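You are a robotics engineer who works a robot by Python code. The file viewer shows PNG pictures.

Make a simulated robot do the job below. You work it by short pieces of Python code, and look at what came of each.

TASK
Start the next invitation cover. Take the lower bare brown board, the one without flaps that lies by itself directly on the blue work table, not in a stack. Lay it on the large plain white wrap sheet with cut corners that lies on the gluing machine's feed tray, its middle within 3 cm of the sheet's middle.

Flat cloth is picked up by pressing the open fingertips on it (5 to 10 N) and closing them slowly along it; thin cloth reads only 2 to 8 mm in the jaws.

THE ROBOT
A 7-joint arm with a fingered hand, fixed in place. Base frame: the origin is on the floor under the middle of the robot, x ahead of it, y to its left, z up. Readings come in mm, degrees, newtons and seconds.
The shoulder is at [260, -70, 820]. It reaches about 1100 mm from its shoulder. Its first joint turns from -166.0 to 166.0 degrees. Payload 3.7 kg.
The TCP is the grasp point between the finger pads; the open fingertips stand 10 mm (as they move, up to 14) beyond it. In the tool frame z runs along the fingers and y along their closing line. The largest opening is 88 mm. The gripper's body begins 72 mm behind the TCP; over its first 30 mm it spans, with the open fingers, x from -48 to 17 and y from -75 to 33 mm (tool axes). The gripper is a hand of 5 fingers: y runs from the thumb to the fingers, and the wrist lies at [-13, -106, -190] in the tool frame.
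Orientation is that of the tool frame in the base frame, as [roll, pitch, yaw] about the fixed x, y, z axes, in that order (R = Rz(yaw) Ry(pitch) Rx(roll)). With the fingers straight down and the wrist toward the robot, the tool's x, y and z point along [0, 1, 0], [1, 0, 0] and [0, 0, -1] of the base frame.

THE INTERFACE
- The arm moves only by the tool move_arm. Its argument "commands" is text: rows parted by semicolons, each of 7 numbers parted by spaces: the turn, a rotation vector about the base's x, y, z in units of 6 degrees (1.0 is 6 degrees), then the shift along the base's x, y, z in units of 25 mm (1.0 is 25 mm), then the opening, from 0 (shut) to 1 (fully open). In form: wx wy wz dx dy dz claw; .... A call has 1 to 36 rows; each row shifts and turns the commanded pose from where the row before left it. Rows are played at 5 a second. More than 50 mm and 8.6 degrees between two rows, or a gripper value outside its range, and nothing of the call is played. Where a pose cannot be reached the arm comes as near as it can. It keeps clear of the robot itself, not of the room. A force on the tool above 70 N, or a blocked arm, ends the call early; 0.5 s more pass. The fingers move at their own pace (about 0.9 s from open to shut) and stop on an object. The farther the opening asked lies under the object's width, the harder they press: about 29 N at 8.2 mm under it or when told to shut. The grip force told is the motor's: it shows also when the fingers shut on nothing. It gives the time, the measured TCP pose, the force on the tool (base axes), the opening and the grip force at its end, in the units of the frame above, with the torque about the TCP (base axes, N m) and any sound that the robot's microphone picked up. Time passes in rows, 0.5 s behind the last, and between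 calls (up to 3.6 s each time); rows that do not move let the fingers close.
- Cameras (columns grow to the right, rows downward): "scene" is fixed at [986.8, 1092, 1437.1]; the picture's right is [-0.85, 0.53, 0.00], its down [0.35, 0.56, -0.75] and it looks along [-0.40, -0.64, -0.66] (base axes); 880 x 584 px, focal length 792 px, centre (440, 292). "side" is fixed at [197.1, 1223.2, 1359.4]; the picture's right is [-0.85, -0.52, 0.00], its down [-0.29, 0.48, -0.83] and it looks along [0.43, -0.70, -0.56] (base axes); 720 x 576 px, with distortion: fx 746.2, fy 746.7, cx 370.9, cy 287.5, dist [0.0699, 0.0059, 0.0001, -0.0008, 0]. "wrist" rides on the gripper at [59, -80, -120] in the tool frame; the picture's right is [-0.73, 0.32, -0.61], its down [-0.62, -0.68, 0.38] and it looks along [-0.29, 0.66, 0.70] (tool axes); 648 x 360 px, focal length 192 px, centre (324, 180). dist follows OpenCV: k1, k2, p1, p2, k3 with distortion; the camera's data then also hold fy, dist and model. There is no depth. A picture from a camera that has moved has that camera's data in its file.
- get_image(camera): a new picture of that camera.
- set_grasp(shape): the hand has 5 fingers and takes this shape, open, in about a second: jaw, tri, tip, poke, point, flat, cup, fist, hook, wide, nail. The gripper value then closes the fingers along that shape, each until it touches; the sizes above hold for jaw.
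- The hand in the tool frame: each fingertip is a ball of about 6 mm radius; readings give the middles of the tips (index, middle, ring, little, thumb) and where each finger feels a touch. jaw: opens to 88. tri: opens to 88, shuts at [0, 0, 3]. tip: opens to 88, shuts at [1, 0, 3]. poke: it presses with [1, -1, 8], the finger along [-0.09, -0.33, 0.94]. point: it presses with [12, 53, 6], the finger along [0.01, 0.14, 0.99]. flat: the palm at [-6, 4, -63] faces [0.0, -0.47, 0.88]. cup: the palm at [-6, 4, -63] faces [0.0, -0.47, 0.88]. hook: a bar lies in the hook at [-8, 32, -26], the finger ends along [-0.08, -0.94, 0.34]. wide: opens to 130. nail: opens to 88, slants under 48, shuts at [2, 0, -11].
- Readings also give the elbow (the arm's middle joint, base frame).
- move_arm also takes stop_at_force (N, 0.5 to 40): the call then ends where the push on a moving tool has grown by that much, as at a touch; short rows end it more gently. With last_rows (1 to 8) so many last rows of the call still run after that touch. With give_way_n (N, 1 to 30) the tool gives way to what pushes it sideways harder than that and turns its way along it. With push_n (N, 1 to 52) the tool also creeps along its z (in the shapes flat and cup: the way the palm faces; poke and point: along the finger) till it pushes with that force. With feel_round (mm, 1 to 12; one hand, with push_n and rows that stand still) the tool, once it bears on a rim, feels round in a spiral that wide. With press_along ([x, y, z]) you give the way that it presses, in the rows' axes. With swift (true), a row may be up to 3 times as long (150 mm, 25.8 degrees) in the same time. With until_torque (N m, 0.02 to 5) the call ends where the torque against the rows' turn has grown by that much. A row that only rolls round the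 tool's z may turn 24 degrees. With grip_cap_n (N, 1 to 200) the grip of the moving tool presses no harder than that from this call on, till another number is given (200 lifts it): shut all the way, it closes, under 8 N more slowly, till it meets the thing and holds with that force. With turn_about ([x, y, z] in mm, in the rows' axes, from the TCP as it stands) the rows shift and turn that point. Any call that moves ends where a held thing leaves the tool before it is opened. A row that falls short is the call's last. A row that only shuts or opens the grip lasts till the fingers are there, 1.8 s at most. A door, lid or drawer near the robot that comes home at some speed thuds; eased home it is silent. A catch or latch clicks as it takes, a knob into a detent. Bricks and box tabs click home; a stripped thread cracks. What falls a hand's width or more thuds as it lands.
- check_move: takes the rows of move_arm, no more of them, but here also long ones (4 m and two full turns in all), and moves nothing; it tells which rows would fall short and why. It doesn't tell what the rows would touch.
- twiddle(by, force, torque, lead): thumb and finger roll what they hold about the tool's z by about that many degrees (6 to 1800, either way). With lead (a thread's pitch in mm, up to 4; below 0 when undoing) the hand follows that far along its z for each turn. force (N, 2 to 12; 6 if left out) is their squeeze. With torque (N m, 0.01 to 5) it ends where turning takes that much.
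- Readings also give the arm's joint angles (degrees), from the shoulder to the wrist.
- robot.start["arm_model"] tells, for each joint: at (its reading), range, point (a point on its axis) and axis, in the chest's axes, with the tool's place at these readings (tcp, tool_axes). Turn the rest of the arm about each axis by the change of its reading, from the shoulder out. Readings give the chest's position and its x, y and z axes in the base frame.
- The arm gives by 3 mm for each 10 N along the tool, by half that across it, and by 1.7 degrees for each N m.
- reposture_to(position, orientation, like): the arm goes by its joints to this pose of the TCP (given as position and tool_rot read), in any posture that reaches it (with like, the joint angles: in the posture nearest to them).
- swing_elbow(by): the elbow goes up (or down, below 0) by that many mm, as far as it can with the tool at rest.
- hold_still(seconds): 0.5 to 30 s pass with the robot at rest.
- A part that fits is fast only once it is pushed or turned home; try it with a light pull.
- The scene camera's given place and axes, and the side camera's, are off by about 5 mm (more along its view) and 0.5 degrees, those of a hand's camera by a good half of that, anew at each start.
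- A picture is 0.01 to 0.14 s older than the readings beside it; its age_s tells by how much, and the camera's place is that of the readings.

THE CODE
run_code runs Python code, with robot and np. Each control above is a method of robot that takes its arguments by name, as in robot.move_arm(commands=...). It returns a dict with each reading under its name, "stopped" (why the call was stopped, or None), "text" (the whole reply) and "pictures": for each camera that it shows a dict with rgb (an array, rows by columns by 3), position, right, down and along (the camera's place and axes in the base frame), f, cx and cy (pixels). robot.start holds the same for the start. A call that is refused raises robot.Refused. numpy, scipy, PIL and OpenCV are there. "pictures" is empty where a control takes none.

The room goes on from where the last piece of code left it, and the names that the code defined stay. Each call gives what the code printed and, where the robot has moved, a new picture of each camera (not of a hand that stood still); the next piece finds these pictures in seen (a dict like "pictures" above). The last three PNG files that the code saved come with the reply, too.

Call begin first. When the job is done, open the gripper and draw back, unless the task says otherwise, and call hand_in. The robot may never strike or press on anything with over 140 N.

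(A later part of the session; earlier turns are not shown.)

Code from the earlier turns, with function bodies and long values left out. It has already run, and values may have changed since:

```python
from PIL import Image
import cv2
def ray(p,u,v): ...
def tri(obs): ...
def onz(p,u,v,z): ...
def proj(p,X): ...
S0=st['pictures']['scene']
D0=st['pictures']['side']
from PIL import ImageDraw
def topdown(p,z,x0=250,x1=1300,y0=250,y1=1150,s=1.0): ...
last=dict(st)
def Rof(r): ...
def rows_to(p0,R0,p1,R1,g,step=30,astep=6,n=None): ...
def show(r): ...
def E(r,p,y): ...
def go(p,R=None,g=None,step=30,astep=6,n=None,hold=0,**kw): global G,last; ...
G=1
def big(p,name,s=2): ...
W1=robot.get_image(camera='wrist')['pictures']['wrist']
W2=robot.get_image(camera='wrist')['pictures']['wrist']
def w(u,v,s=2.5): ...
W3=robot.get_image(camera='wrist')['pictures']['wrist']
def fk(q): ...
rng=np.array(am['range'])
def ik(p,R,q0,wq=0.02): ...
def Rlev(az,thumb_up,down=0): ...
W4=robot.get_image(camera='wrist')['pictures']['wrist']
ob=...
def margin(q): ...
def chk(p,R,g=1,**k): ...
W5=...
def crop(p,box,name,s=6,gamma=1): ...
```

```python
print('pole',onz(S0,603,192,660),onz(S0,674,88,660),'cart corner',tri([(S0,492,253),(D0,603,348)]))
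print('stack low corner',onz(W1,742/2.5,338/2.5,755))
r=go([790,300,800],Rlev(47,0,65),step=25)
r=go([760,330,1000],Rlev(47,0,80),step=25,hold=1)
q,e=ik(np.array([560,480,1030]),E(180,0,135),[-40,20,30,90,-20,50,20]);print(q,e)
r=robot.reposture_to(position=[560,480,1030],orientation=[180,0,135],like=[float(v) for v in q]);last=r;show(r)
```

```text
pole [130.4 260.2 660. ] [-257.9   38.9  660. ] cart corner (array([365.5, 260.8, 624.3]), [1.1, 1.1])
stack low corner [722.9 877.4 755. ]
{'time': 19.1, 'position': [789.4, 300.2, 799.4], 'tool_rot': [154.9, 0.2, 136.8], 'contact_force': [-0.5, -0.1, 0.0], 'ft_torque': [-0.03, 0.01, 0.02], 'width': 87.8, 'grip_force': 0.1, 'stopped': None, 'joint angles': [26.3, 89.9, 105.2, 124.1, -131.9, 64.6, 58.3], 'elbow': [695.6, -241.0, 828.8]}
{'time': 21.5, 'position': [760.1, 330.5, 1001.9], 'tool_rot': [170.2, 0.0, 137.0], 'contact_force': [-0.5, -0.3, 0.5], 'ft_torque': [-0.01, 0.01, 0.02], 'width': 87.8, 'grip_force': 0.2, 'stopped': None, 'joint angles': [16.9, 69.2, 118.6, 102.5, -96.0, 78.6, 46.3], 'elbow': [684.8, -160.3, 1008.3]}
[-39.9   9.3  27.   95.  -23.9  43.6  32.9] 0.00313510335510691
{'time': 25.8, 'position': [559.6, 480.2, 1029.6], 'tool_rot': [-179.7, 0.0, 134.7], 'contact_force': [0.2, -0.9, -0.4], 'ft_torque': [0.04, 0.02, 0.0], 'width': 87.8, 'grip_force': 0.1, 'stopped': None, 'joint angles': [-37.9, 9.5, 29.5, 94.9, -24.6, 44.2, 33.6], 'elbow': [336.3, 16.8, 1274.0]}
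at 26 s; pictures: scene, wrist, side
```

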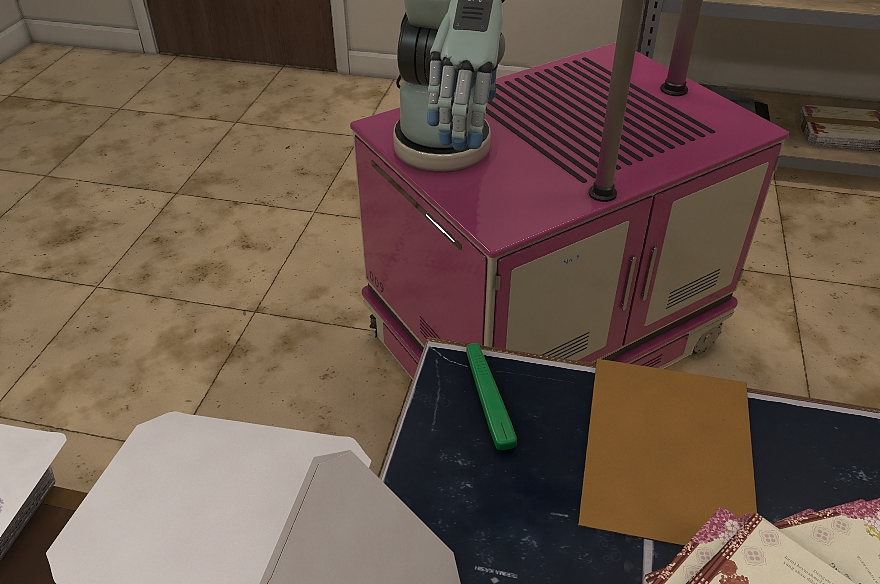

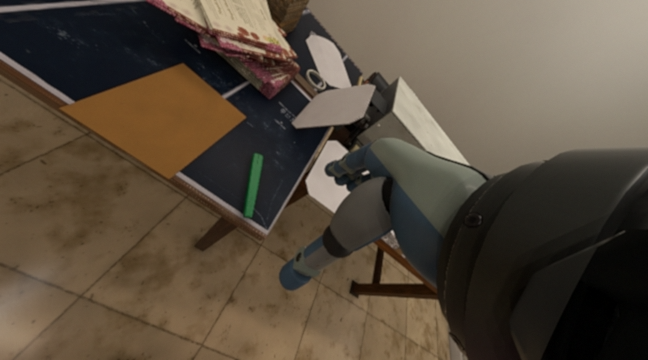

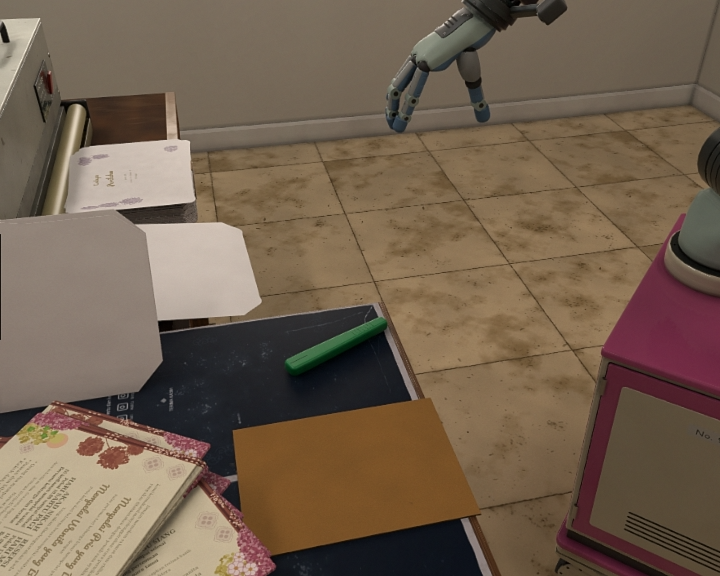

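```python
U=np.array([1,1,0])/2**.5;T=np.array([-1,1,0])/2**.5;Z=np.array([0,0,1.])
def ut(u,t,z): return u*U+t*T+z*Z
def tou(p): p=np.array(p);return np.array([p@U,p@T,p[2]])
r=go([500,740,900],E(180,0,128))
r=go(ut(901,194,800),E(180,0,128),hold=3,step=20)
rows=rows_to(last['position'],Rof(last),ut(876,192,766),E(180,0,128),1,n=2)+rows_to(ut(876,192,766),E(180,0,128),ut(840,188,766),E(180,0,218),1,n=15)
print(robot.check_move(commands=';'.join(rows))['text'])
W7=robot.get_image(camera='wrist')['pictures']['wrist'];big(W7,'a.png',2.5)
```

```text
{'time': 28.2, 'position': [501.9, 739.5, 900.9], 'tool_rot': [179.7, 0.2, 128.2], 'contact_force': [0.8, -1.1, -0.5], 'ft_torque': [0.04, -0.02, -0.02], 'width': 87.8, 'grip_force': 0.1, 'stopped': None, 'joint angles': [-67.9, 42.3, 19.0, 61.7, -45.7, 55.1, 60.4], 'elbow': [377.7, 252.7, 1134.7]}
{'time': 30.8, 'position': [498.6, 775.6, 799.7], 'tool_rot': [179.9, -0.3, 128.2], 'contact_force': [-0.2, -0.1, 0.5], 'ft_torque': [-0.02, 0.01, 0.0], 'width': 87.8, 'grip_force': 0.0, 'stopped': None, 'joint angles': [-70.5, 50.2, 15.8, 60.5, -48.1, 49.1, 65.3], 'elbow': [378.3, 294.6, 1085.3]}
every row is in reach
fingertips at the last pose, as now bent (base frame): [[427.0, 761.0, 763.0], [437.0, 771.0, 762.0], [448.0, 779.0, 765.0], [460.0, 786.0, 781.0], [491.0, 686.0, 764.0]]
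at 31 s; pictures: scene, wrist, side, a.png
```

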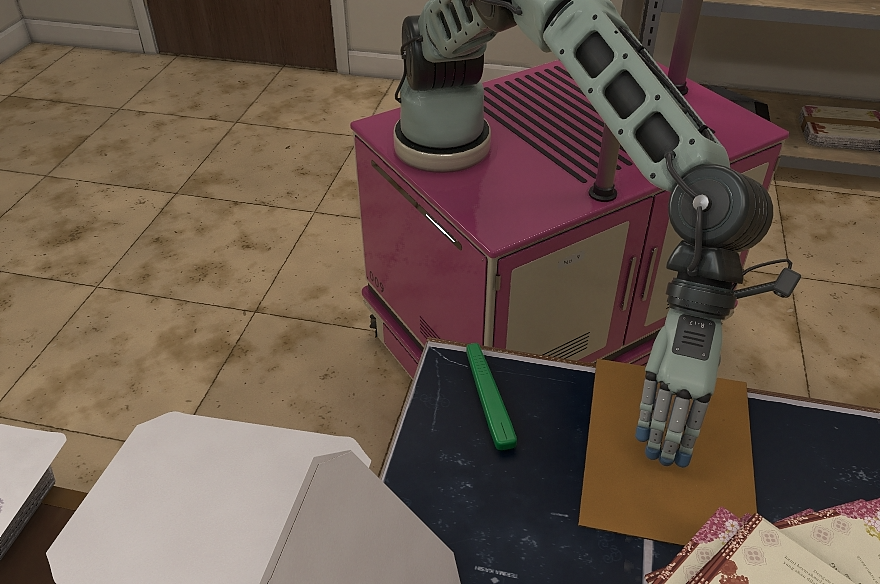

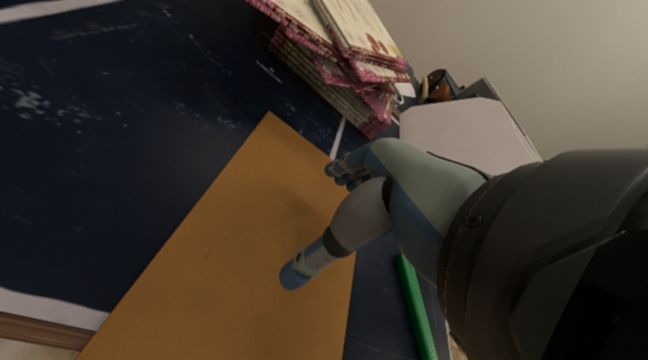

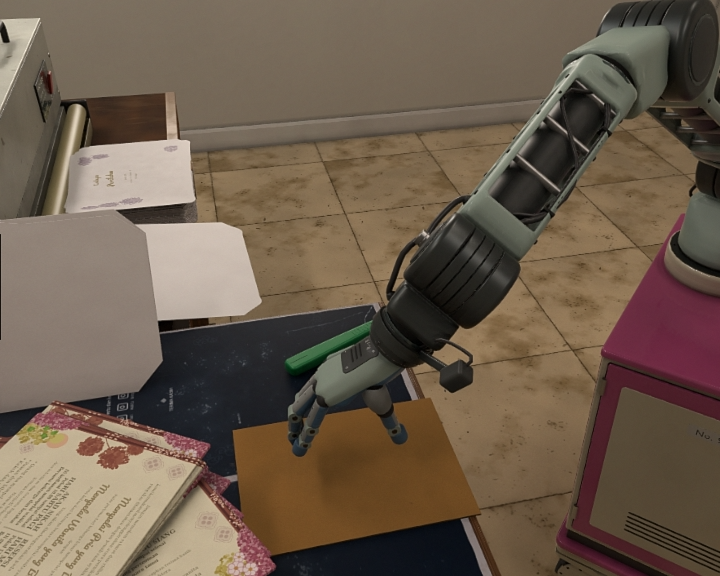

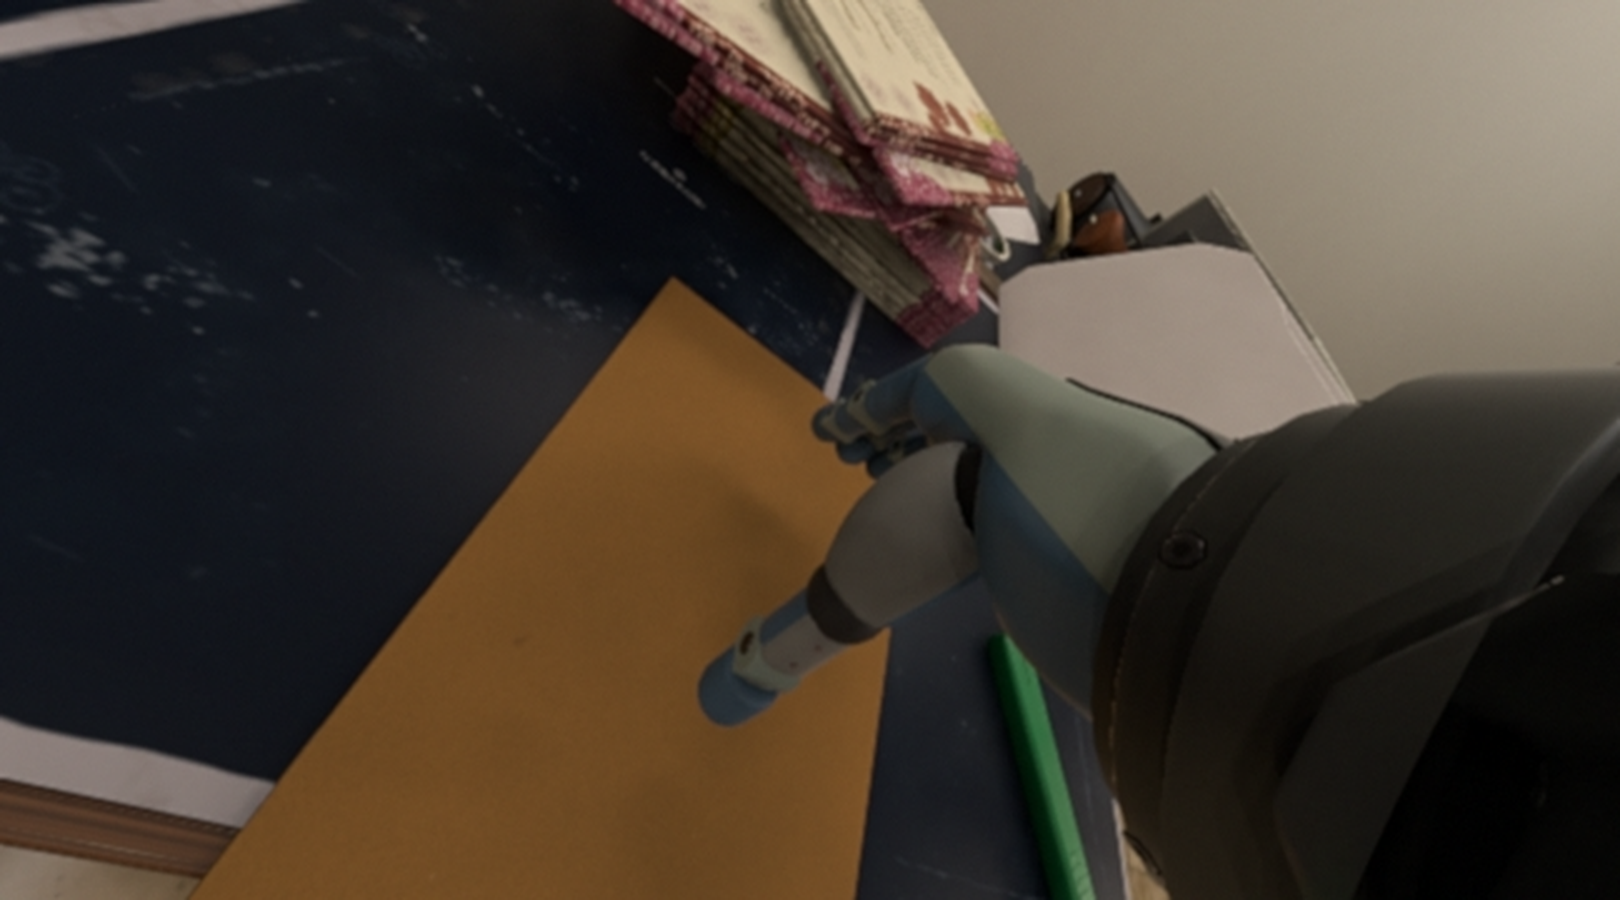

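```python
r=go(ut(901,194,778),E(180,0,128),step=10,hold=2)
r=go(ut(901,194,758),E(180,0,128),step=1,stop_at_force=3)
print(r['text'])
r=robot.hold_still(seconds=0.6);last=r;print(r['text'])
```

```text
{'time': 32.3, 'position': [500.6, 774.1, 776.9], 'tool_rot': [179.9, 0.1, 128.0], 'contact_force': [-0.5, 0.6, -0.3], 'ft_torque': [0.0, 0.0, -0.03], 'width': 87.8, 'grip_force': 0.1, 'stopped': None, 'joint angles': [-70.2, 51.3, 16.2, 61.6, -50.3, 48.1, 67.6], 'elbow': [381.3, 300.5, 1079.2]}
{'time': 36.6, 'position': [500.1, 774.6, 761.8], 'tool_rot': [-180.0, 0.2, 127.7], 'contact_force': [0.6, -0.6, 0.9], 'ft_torque': [-0.02, -0.02, -0.05], 'width': 87.8, 'grip_force': 0.0, 'stopped': "stopped in row 19: the force on the tool changed by as much as was asked; the commanded pose now lies on the row's line, as far along as the tool got", 'joint angles': [-70.5, 51.8, 15.3, 62.7, -50.8, 46.7, 69.0], 'elbow': [380.9, 302.9, 1075.4]}
time: 36.6
position: [500.1, 774.6, 761.8]
tool_rot: [-180.0, 0.2, 127.7]
contact_force: [0.6, -0.6, 0.9]
ft_torque: [-0.02, -0.02, -0.05]
width: 87.8
grip_force: 0.0
shape: jaw
fingertips: [[4.9, 48.9, 2.3], [-9.5, 49.9, 2.1], [-23.2, 50.0, -0.2], [-35.8, 47.8, -16.5], [0.2, -49.4, 0.6]]
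touch: [-, [-6.5, 53.6, 10.1], -, -, -]
joint angles: [-70.5, 51.8, 15.3, 62.7, -50.8, 46.7, 69.0]
elbow: [380.9, 302.9, 1075.4]
joints allow a turn about the tool's z of: [50.0, -110.0]
chest position: [260.7, 1.3, 819.7]
chest axes: [[1.0, 0.0, -0.0009], [0.0, 1.0, -0.0012], [0.0009, 0.0012, 1.0]]
stopped in row 19: the force on the tool changed by as much as was asked; the commanded pose now lies on the row's line, as far along as the tool got
time: 37.2
position: [500.1, 774.6, 761.8]
tool_rot: [-180.0, 0.2, 127.7]
contact_force: [0.7, 0.4, 0.7]
mean force: [0.05, -0.06, 0.5]
ft_torque: [0.05, -0.01, -0.02]
width: 87.8
grip_force: 0.1
shape: jaw
fingertips: [[4.9, 48.9, 2.3], [-9.5, 49.9, 2.1], [-23.2, 50.0, -0.2], [-35.8, 47.8, -16.5], [0.2, -49.4, 0.6]]
touch: [-, [-7.4, 53.0, 10.0], -, -, -]
joint angles: [-70.5, 51.8, 15.3, 62.6, -50.8, 46.7, 68.9]
elbow: [380.9, 302.9, 1075.4]
chest position: [260.7, 1.3, 819.7]
chest axes: [[1.0, 0.0, -0.0009], [0.0, 1.0, -0.0012], [0.0009, 0.0012, 1.0]]
at 37 s; pictures: scene, wrist, side
```

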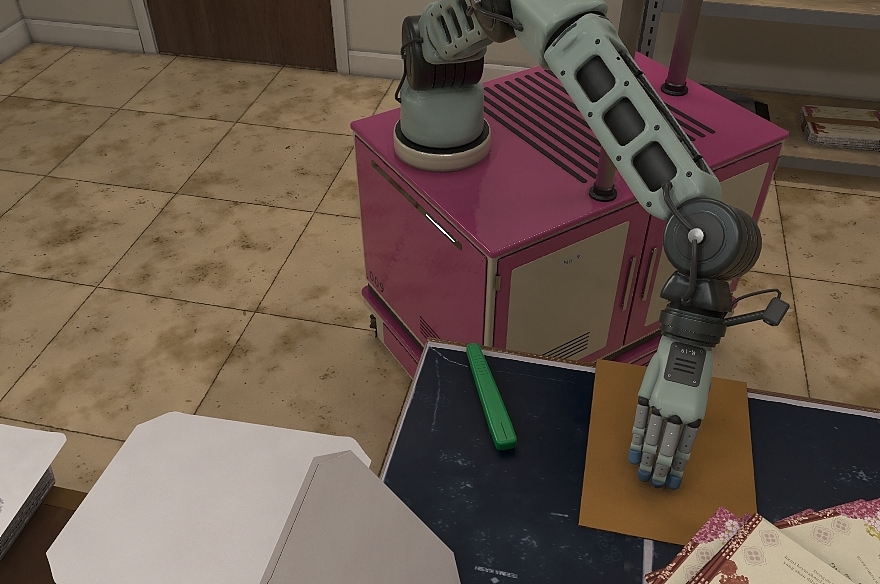

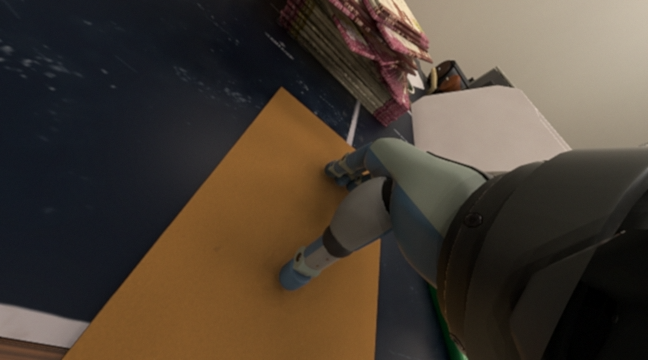

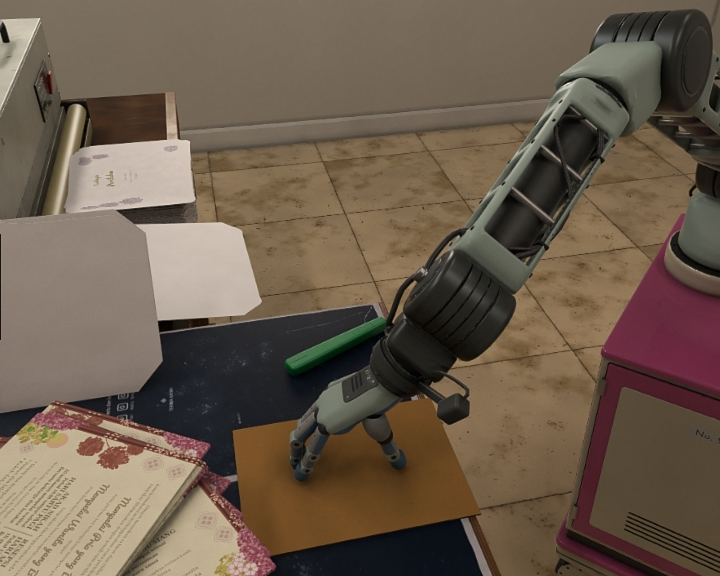

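```python
def tl(r): 
    for l in r['text'].split('\n'):
        if l.startswith(('touch','mean','fingertips','out of','stopped','sound','heard')) or ':' not in l[:20]: print('  ',l)
r=robot.move_arm(commands=';'.join(['0 0 0 0 0 0 1']*6),push_n=6);last=r;show(r);tl(r)
```

```text
{'time': 38.8, 'position': [500.5, 774.7, 761.7], 'tool_rot': [179.6, -0.1, 127.8], 'contact_force': [-0.2, -1.5, 6.1], 'ft_torque': [0.18, -0.33, -0.02], 'width': 88.0, 'grip_force': 0.1, 'stopped': None, 'joint angles': [-70.6, 51.8, 15.1, 62.8, -51.0, 46.4, 69.2], 'elbow': [380.9, 302.9, 1075.4]}
   mean force: [-0.43, -0.79, 5.17]
   fingertips: [[4.9, 48.9, 2.3], [-9.5, 49.9, 2.1], [-23.2, 50.0, -0.2], [-35.8, 47.8, -16.5], [0.2, -49.4, 0.6]]
   touch: [-, [-8.1, 52.6, 9.9], -, -, -]
   joints allow a turn about the tool's z of: [50.0, -110.0]
at 39 s; pictures: scene, wrist, side
```

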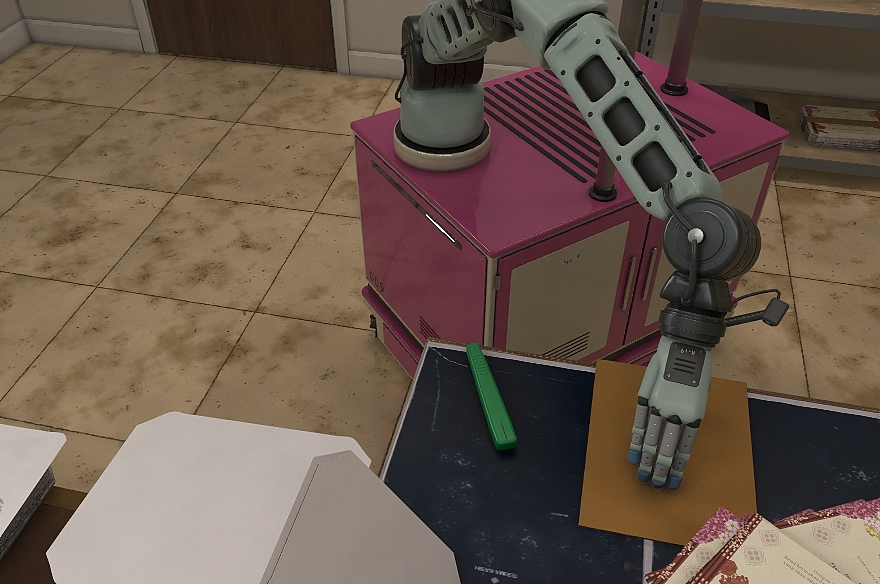

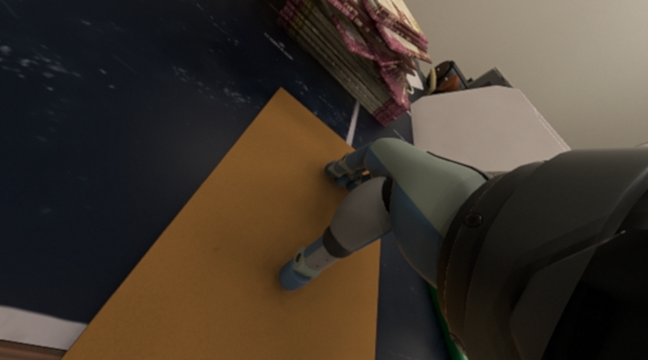

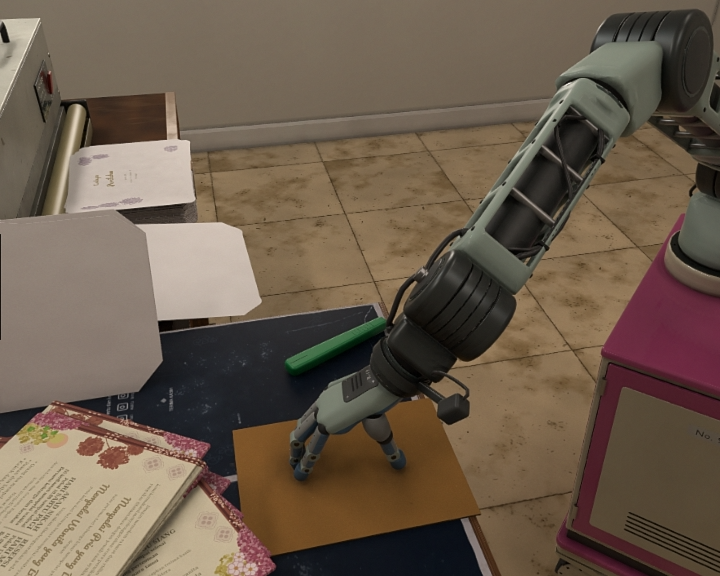

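```python
def rel(dp=(0,0,0),dr=(0,0,0),n=1,hold=0,g=None,**kw):
    global last,G
    if g is not None:G=g
    r_=list(np.array(dr,float)/n/6)+list(np.array(dp,float)/n/25)
    rows=[' '.join(f'{v:.5f}' for v in r_)+f' {G:.4f}']*n+[f'0 0 0 0 0 0 {G:.4f}']*hold
    r=robot.move_arm(commands=';'.join(rows),**kw);last=r;show(r);tl(r);return r
for i in range(4):
    xa=Rof(last).as_matrix()[:,0]
    r=rel(dr=-0.8*xa,n=2,hold=4,push_n=6)
    tx=np.array(r['ft_torque'])@xa;print('torque about x',tx)
    if tx>-0.1:break
```

```text
{'time': 40.2, 'position': [499.1, 774.3, 760.8], 'tool_rot': [179.1, 0.0, 127.8], 'contact_force': [-0.1, 0.0, 5.9], 'ft_torque': [0.14, -0.22, -0.02], 'width': 87.5, 'grip_force': 0.1, 'stopped': None, 'joint angles': [-70.9, 51.7, 14.6, 63.2, -51.5, 45.9, 70.0], 'elbow': [377.6, 304.3, 1078.1]}
   mean force: [-0.27, -0.4, 4.79]
   fingertips: [[4.9, 48.9, 2.3], [-9.5, 49.9, 2.1], [-23.2, 50.0, -0.2], [-35.8, 47.8, -16.5], [0.2, -49.4, 0.6]]
   touch: [-, [-8.2, 52.6, 8.2], -, -, -]
   joints allow a turn about the tool's z of: [50.0, -110.0]
torque about x -0.25967560134549206
{'time': 41.6, 'position': [499.8, 774.0, 759.7], 'tool_rot': [178.5, 0.1, 127.6], 'contact_force': [0.4, -0.3, 6.7], 'ft_torque': [0.08, -0.17, -0.02], 'width': 87.5, 'grip_force': 0.1, 'stopped': None, 'joint angles': [-71.2, 51.5, 14.1, 63.7, -52.1, 45.4, 70.9], 'elbow': [374.5, 304.5, 1079.8]}
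   mean force: [0.24, -0.01, 5.47]
   fingertips: [[4.9, 48.9, 2.3], [-9.5, 49.9, 2.1], [-23.2, 50.0, -0.2], [-35.8, 47.8, -16.5], [-0.1, -51.0, 1.4]]
   touch: [-, [-8.5, 51.9, 9.3], -, -, [-0.1, -50.5, 7.5]]
   joints allow a turn about the tool's z of: [50.0, -110.0]
torque about x -0.1833589163961055
{'time': 43.1, 'position': [499.5, 774.1, 759.8], 'tool_rot': [177.8, 0.0, 127.7], 'contact_force': [-0.1, -1.7, 6.7], 'ft_torque': [-0.02, -0.02, -0.02], 'width': 82.7, 'grip_force': 0.1, 'stopped': None, 'joint angles': [-71.5, 51.2, 13.5, 64.3, -52.6, 44.7, 71.8], 'elbow': [371.6, 301.4, 1080.6]}
   mean force: [0.22, -0.12, 6.01]
   fingertips: [[4.9, 48.9, 2.3], [-8.8, 49.7, 4.3], [-23.2, 50.0, -0.2], [-35.8, 47.8, -16.5], [0.0, -50.6, 0.9]]
   touch: [-, [-8.2, 53.4, 9.9], -, -, [0.2, -50.8, 6.0]]
   joints allow a turn about the tool's z of: [50.0, -110.0]
torque about x -0.003607977473323768
at 43 s; pictures: scene, wrist, side
```

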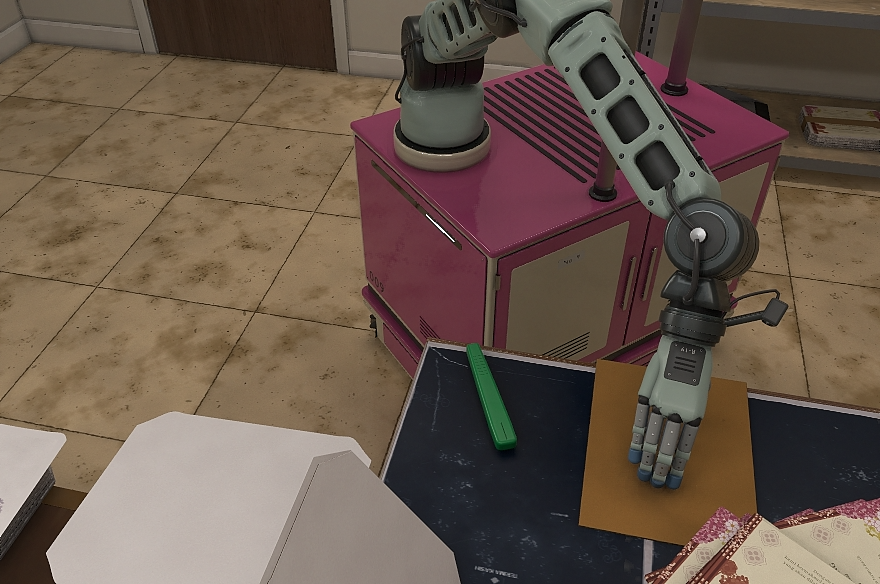

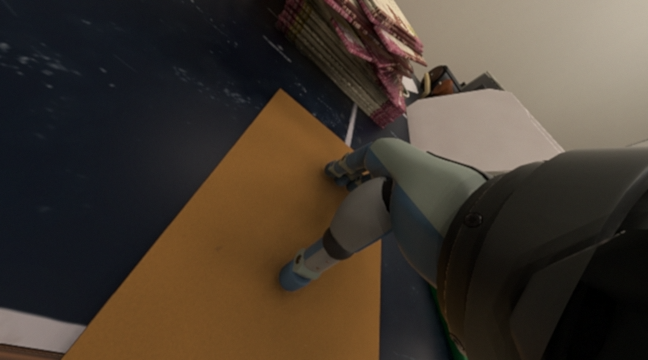

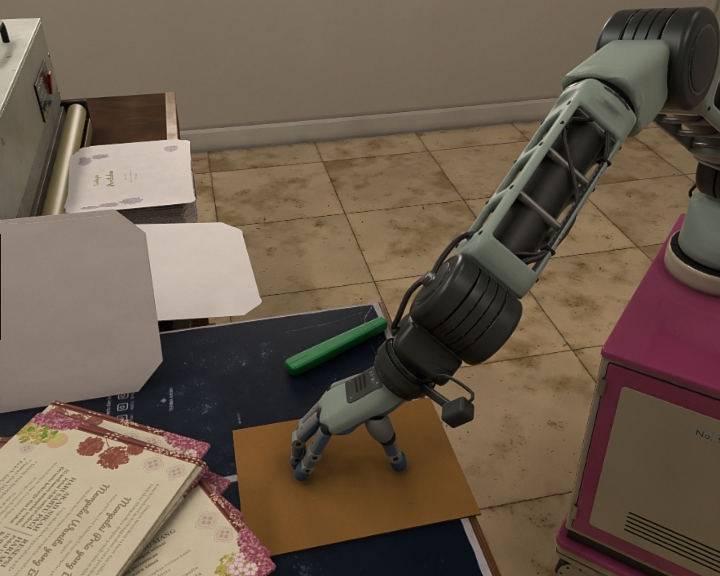

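```python
r=rel(dp=-22*U,n=6,hold=1,push_n=6)
r=rel(dp=-4*U,dr=(0,0,30),n=12,hold=2,push_n=6)
print(tou(last['position']))
def tdu(p,z,u0=700,u1=1100,t0=-50,t1=400,s=2.5):
    ts=np.arange(t1,t0,-1/s);us=np.arange(u1,u0,-1/s)
    TT,UU=np.meshgrid(ts,us)
    P=UU.reshape(-1,1)*U+TT.reshape(-1,1)*T+z*Z
    uv=proj(p,P).astype(np.float32)-0.5
    im=cv2.remap(p['rgb'],uv[:,0].reshape(TT.shape),uv[:,1].reshape(TT.shape),cv2.INTER_CUBIC)
    im=Image.fromarray(im);d=ImageDraw.Draw(im)
    for t in range((int(t0)//50+1)*50,int(t1),50):
        d.line([((t1-t)*s,0),((t1-t)*s,im.height)],fill=(0,160,160));d.text(((t1-t)*s+2,2),'t'+str(t),fill=(255,255,0))
    for u in range((int(u0)//50+1)*50,int(u1),50):
        d.line([(0,(u1-u)*s),(im.width,(u1-u)*s)],fill=(0,160,160));d.text((2,(u1-u)*s+2),'u'+str(u),fill=(255,255,0))
    return im
def pic(c): return robot.get_image(camera=c)['pictures'][c]
tdu(pic('scene'),757).save('a.png')
```

```text
{'time': 44.7, 'position': [484.0, 757.8, 761.3], 'tool_rot': [178.4, -0.2, 127.6], 'contact_force': [1.5, 1.2, 7.1], 'ft_torque': [-0.17, 0.29, -0.07], 'width': 78.9, 'grip_force': 0.1, 'stopped': None, 'joint angles': [-72.1, 48.7, 13.0, 68.9, -52.8, 43.6, 74.1], 'elbow': [367.4, 293.5, 1097.3]}
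   fingertips: [[4.9, 48.9, 2.3], [-9.5, 49.8, 2.9], [-23.2, 50.0, -0.2], [-35.8, 47.8, -16.5], [1.2, -44.1, 1.9]]
   touch: [-, -, -, -, [2.6, -48.6, 8.0]]
   joints allow a turn about the tool's z of: [60.0, -130.0]
{'time': 47.7, 'position': [479.9, 756.2, 760.3], 'tool_rot': [178.3, -0.2, 157.9], 'contact_force': [-1.7, 0.9, 7.5], 'ft_torque': [-0.32, 0.2, -0.08], 'width': 78.4, 'grip_force': 0.1, 'stopped': None, 'joint angles': [-59.5, 48.2, 27.8, 74.5, -51.6, 29.1, 43.1], 'elbow': [429.4, 262.2, 1105.2]}
   mean force: [-1.76, 2.2, 7.1]
   fingertips: [[4.9, 48.9, 2.3], [-9.5, 49.8, 2.9], [-23.2, 50.0, -0.2], [-35.8, 47.8, -16.5], [0.7, -46.3, 0.3]]
   touch: [-, -, -, -, [3.3, -51.4, 6.3]]
   joints allow a turn about the tool's z of: [100.0, -100.0]
[874.1 195.4 760.3]
at 48 s; pictures: scene, wrist, side, a.png
```

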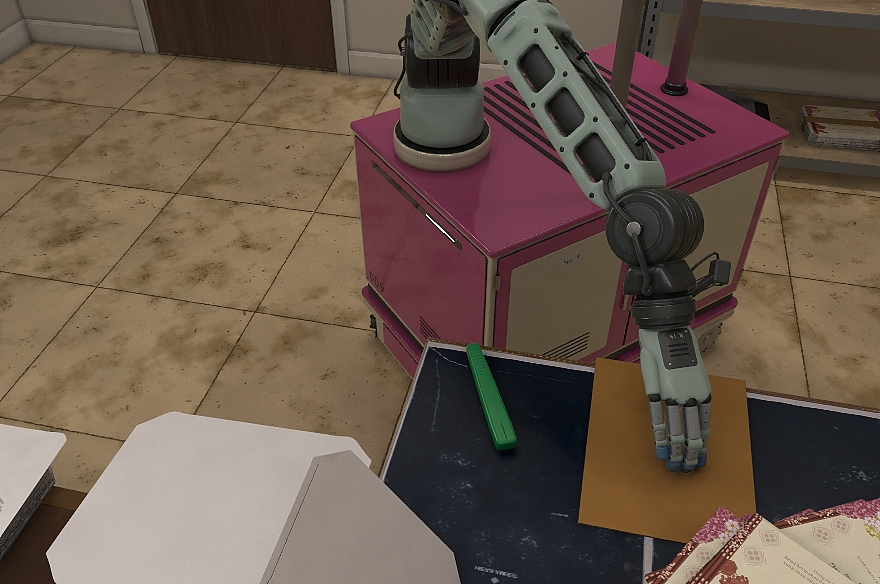

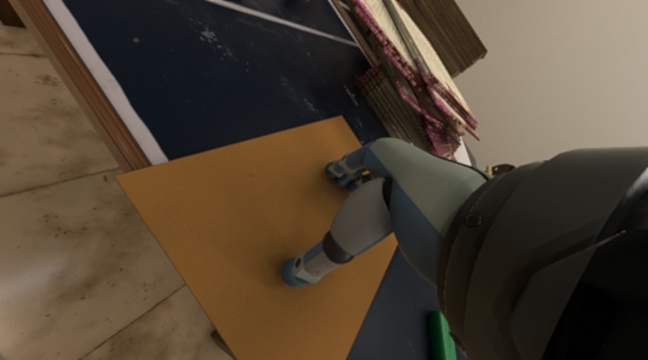

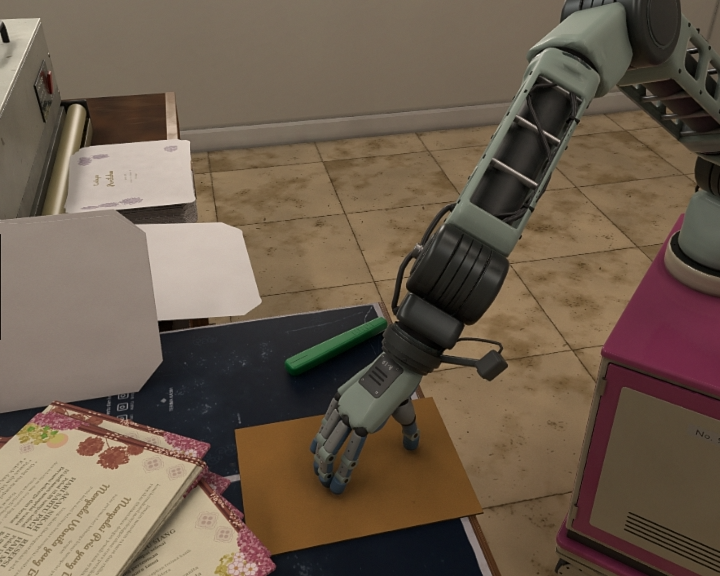

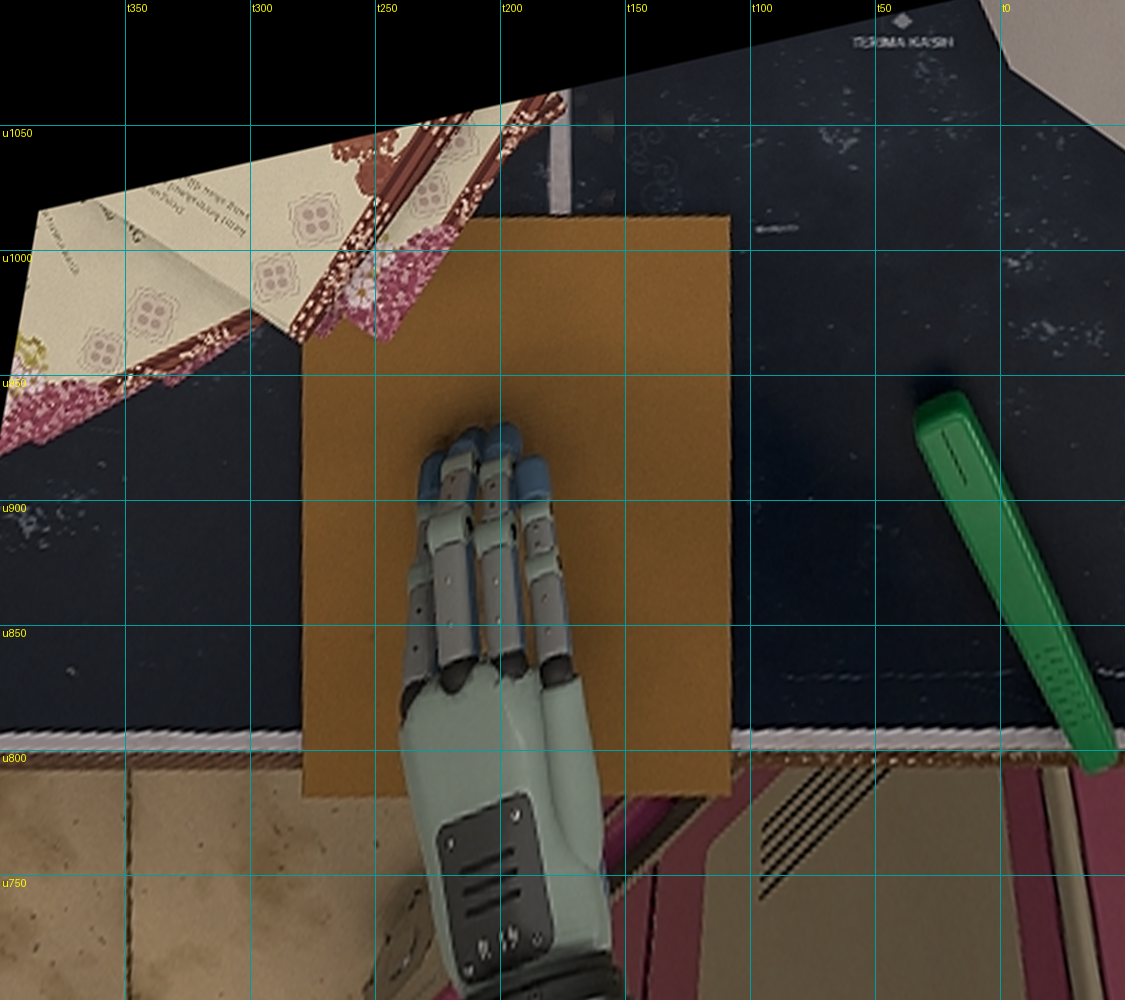

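```python
r=rel(dp=(0,0,40),n=4,hold=1)
r=robot.set_grasp(shape='poke');last=r;print(r['text'])
r=go(ut(990,85,790),E(180,0,150),g=1,step=20,hold=3)
tl(r)
S=pic('scene');D=pic('side');W=pic('wrist')
def tipw(r,i=0): return np.array(r['position'])+Rof(r).apply(r['fingertips'][i])
tp=tipw(last);print(tp,proj(S,tp),proj(D,tp))
def markcrop(p,X,name,h=50,s=8,extra=[]):
    u,v=proj(p,X)[0];x0,y0=int(u-h),int(v-h)
    im=Image.fromarray(p['rgb']).crop((x0,y0,x0+2*h,y0+2*h)).resize((2*h*s,2*h*s),Image.BICUBIC);d=ImageDraw.Draw(im)
    for Y in [X]+list(extra):
        u,v=proj(p,Y)[0];a,b=(u-x0)*s,(v-y0)*s;d.ellipse([a-4,b-4,a+4,b+4],outline=(255,0,0),width=2)
    if name: im.save(name)
    return im
def both(X,name,extra=[],h=45,s=8):
    a=markcrop(S,X,None,h,s,extra);b=markcrop(D,X,None,h,s,extra);im=Image.new('RGB',(a.width*2,a.height));im.paste(a,(0,0));im.paste(b,(a.width,0));im.save(name)
both(tp,'a.png')
tdu(W1,752,u0=700,u1=1250,t0=-120,t1=600,s=1.6).save('b.png')
```

```text
{'time': 51.4, 'position': [481.1, 756.2, 796.5], 'tool_rot': [177.8, -0.1, 157.7], 'contact_force': [-0.3, 0.5, 0.2], 'ft_torque': [0.01, 0.0, 0.0], 'width': 86.2, 'grip_force': 0.0, 'stopped': None, 'joint angles': [-58.6, 46.5, 29.7, 72.9, -49.6, 32.0, 40.3], 'elbow': [432.9, 254.3, 1115.1]}
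   fingertips: [[4.9, 48.9, 2.3], [-9.5, 49.8, 2.9], [-23.2, 50.0, -0.2], [-35.8, 47.8, -16.5], [0.2, -50.3, 0.6]]
   joints allow a turn about the tool's z of: [90.0, -90.0]
time: 53.0
position: [481.3, 756.0, 796.3]
tool_rot: [177.8, -0.1, 157.7]
contact_force: [0.4, 0.7, 0.2]
ft_torque: [-0.02, 0.01, -0.01]
width: 0.1
grip_force: 0.0
shape: poke
fingertips: [[0.1, 3.2, 3.8], [-7.4, -1.5, -38.1], [-22.2, -5.5, -42.0], [-32.0, -7.0, -46.6], [8.7, 0.9, -31.7]]
joint angles: [-58.6, 46.5, 29.7, 72.9, -49.6, 32.0, 40.3]
elbow: [432.9, 254.3, 1115.1]
chest position: [260.8, 1.2, 819.7]
chest axes: [[1.0, 0.0, -0.001], [0.0, 1.0, -0.0011], [0.001, 0.0011, 1.0]]
{'time': 55.3, 'position': [639.4, 759.4, 791.7], 'tool_rot': [179.9, -0.2, 150.4], 'contact_force': [-0.1, 0.3, 0.8], 'ft_torque': [-0.01, -0.01, 0.0], 'width': 0.1, 'grip_force': 0.0, 'stopped': None, 'joint angles': [-51.7, 56.0, 31.9, 54.8, -43.4, 40.7, 27.0], 'elbow': [493.8, 263.4, 1049.4]}
   mean force: [0.22, -0.07, 0.2]
   fingertips: [[2.1, 1.3, 3.0], [-7.4, -2.6, -40.4], [-20.4, -6.3, -45.7], [-30.9, -7.9, -50.5], [5.5, -2.7, -33.7]]
   joints allow a turn about the tool's z of: [60.0, -60.0]
[638.2 761.6 788.7] [[562.7 479.5]] [[250.3 394.3]]
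at 55 s; pictures: scene, wrist, side, a.png, b.png
```

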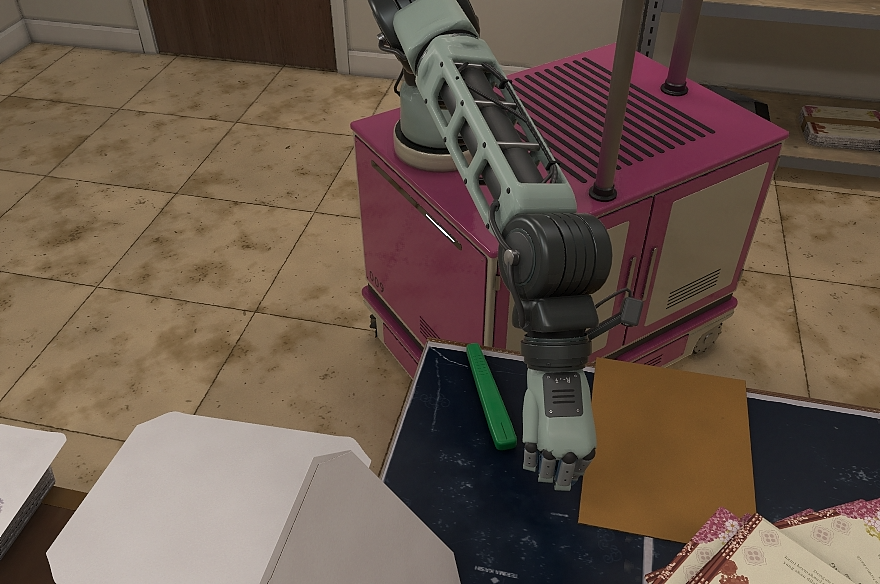

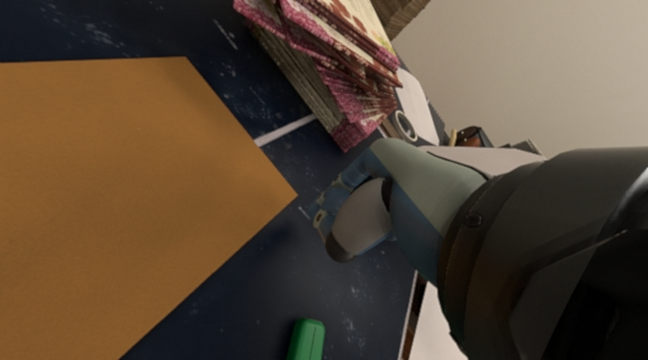

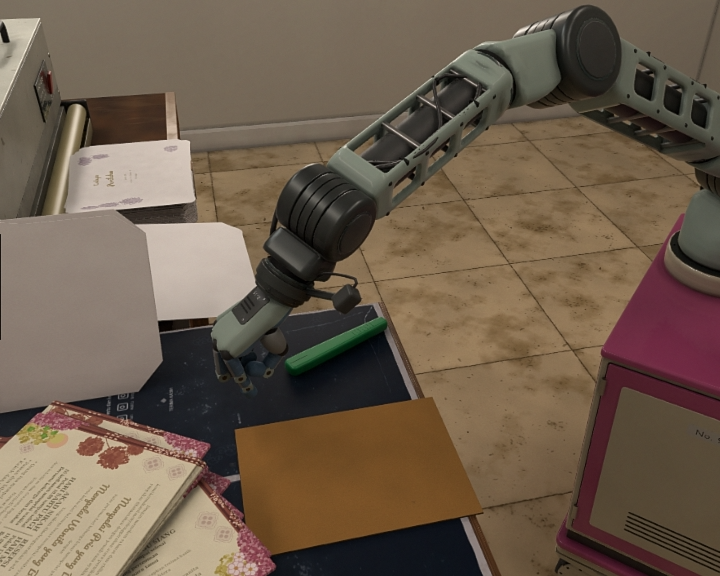

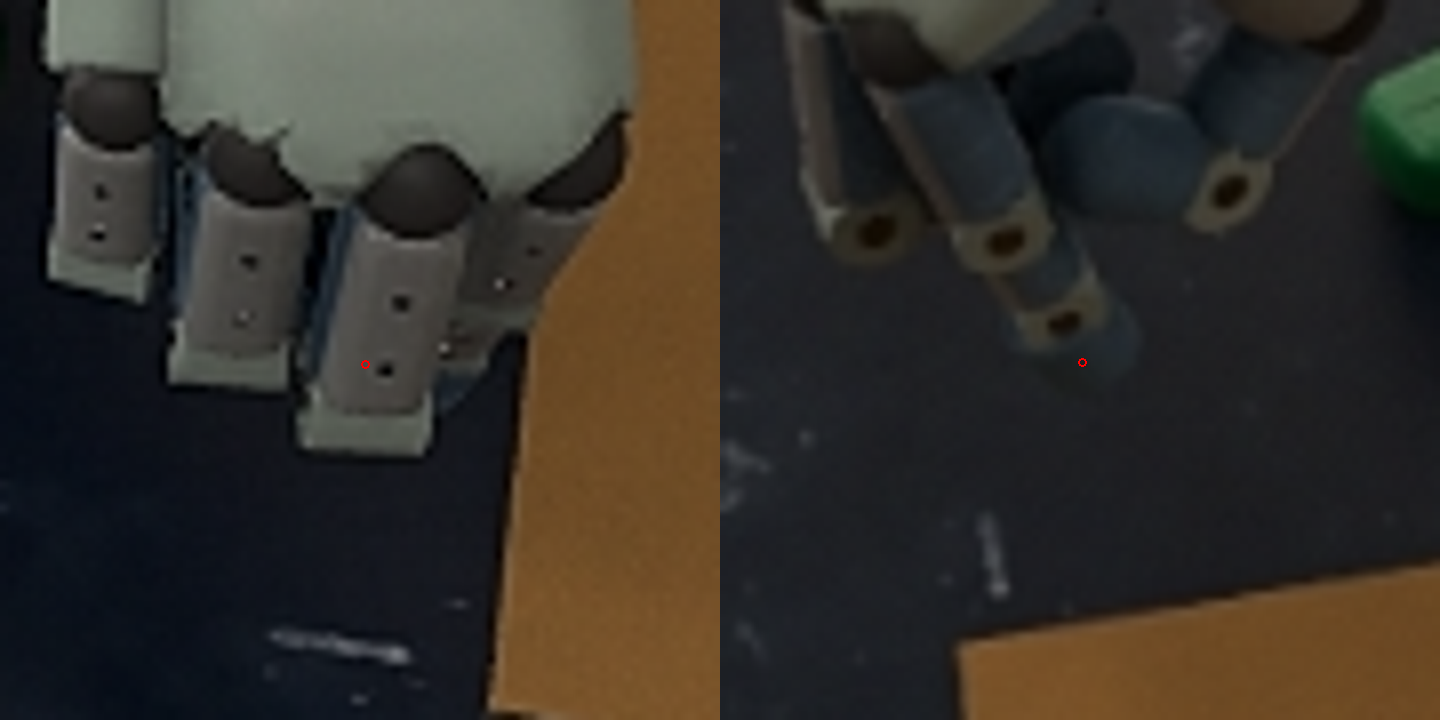

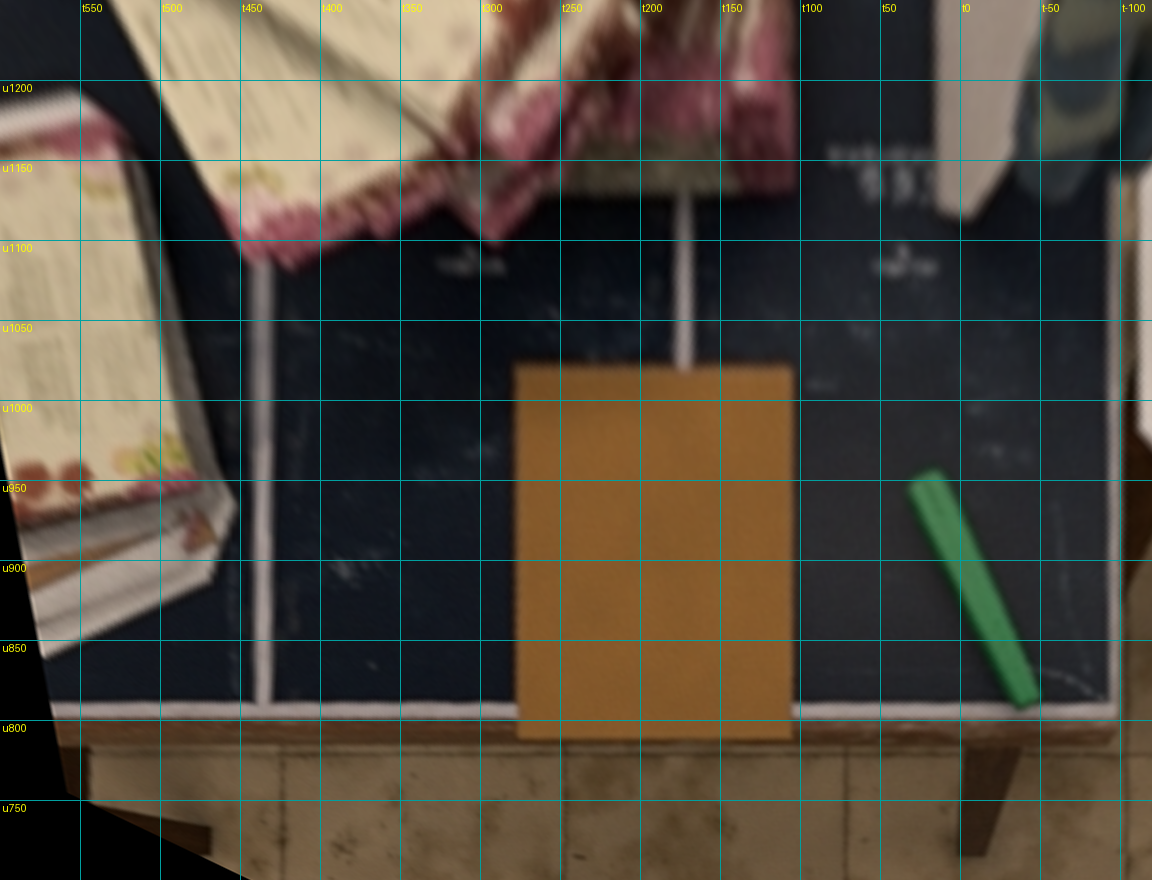

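```python
for nm,o in {'pink':[(S0,1447/2,1014/2),(D0,420/2,888/2)],'top':[(S0,1520/2,1028/2),(D0,412/2,932/2)],'low':[(D0,551/2,1135/2),(W1,543/2.5,128/2.5)],'topW':[(D0,412/2,932/2),(W1,632/2.5,228/2.5)]}.items():
    X,e=tri(o);print(nm,tou(X),e)
def boardmask(p):
    h=cv2.cvtColor(p['rgb'],cv2.COLOR_RGB2HSV)
    m=((h[...,0]>=12)&(h[...,0]<=21)&(h[...,1]>145)&(h[...,2]>55)).astype(np.uint8)
    m=cv2.morphologyEx(m,cv2.MORPH_OPEN,np.ones((3,3),np.uint8))
    return m
def findboard(p,z=757):
    m=boardmask(p);n,lab,stt,_=cv2.connectedComponentsWithStats(m)
    keep=[i for i in range(1,n) if stt[i,4]>600]
    mm=np.isin(lab,keep).astype(np.uint8)
    cs,_=cv2.findContours(mm,cv2.RETR_EXTERNAL,cv2.CHAIN_APPROX_NONE)
    pts=np.array([tou(onz(p,u+.5,v+.5,z))[:2] for c in cs for u,v in c[::2,0]],np.float32)
    (cu,ct),(a,b),ang=cv2.minAreaRect(pts)
    if a<b: a,b=b,a;ang+=90
    ang=(ang+90)%180-90
    return np.array([cu,ct,a,b,ang])
for p in (S0,D0,S,D): print(findboard(p))
print(tou(onz(W,298,195,752)),tou(onz(W,186,57,752)))
```

```text
pink [1035.   221.8  856. ] [1.8, 1.8]
top [1039.1  250.7  860.1] [1.0, 1.0]
low [993.2 353.9 846.8] [1.6, 1.6]
topW [1029.7  240.2  837.8] [12.8, 12.8]
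[898.7 194.8 232.3 169.9  -0. ]
[899.  190.8 229.5 172.9  -0.3]
[896.5 194.1 231.  170.2   0.1]
[896.4 190.2 229.  172.4  -0.2]
[1017.6  104.4  752. ] [1018.   274.3  752. ]
at 55 s; pictures: none, as the robot has not moved
```

```python
RP=Rlev(45,0,70)
r=go(ut(1000,110,800),RP,step=10,astep=4,hold=1)
r=go(ut(1031,122,772),RP,step=10,hold=2)
r=go(ut(1031,122,750),RP,step=1,stop_at_force=2);tl(r)
print(tou(last['position']),tou(tipw(last)))
```

```text
{'time': 57.3, 'position': [629.6, 786.2, 799.6], 'tool_rot': [160.1, 0.1, 134.9], 'contact_force': [-0.7, 0.6, 0.0], 'ft_torque': [-0.08, -0.01, -0.02], 'width': 0.1, 'grip_force': 0.1, 'stopped': None, 'joint angles': [-70.1, 50.1, 0.3, 65.9, -66.7, 23.4, 79.2], 'elbow': [390.7, 290.8, 1088.5]}
{'time': 58.8, 'position': [643.4, 812.9, 771.7], 'tool_rot': [160.1, 0.1, 134.9], 'contact_force': [-0.1, 0.2, -0.5], 'ft_torque': [-0.05, 0.02, 0.02], 'width': 0.1, 'grip_force': 0.1, 'stopped': None, 'joint angles': [-69.0, 56.2, 2.4, 57.7, -64.7, 25.0, 75.2], 'elbow': [404.8, 314.2, 1046.4]}
{'time': 62.8, 'position': [642.3, 815.3, 757.8], 'tool_rot': [160.1, 0.1, 134.9], 'contact_force': [0.1, 0.6, 1.4], 'ft_torque': [0.0, -0.03, 0.02], 'width': 0.1, 'grip_force': 0.1, 'stopped': "stopped in row 17: the force on the tool changed by as much as was asked; the commanded pose now lies on the row's line, as far along as the tool got", 'joint angles': [-69.6, 57.1, 1.2, 57.8, -65.3, 24.1, 76.9], 'elbow': [400.6, 320.1, 1039.2]}
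   fingertips: [[1.9, -0.1, 3.0], [-7.4, -2.6, -40.4], [-20.4, -6.3, -45.7], [-30.9, -7.9, -50.5], [5.5, -2.7, -33.7]]
   joints allow a turn about the tool's z of: [50.0, -80.0]
   stopped in row 17: the force on the tool changed by as much as was asked; the commanded pose now lies on the row's line, as far along as the tool got
[1030.7  122.3  757.8] [1031.6  124.2  754.9]
at 63 s; pictures: scene, wrist, side
```

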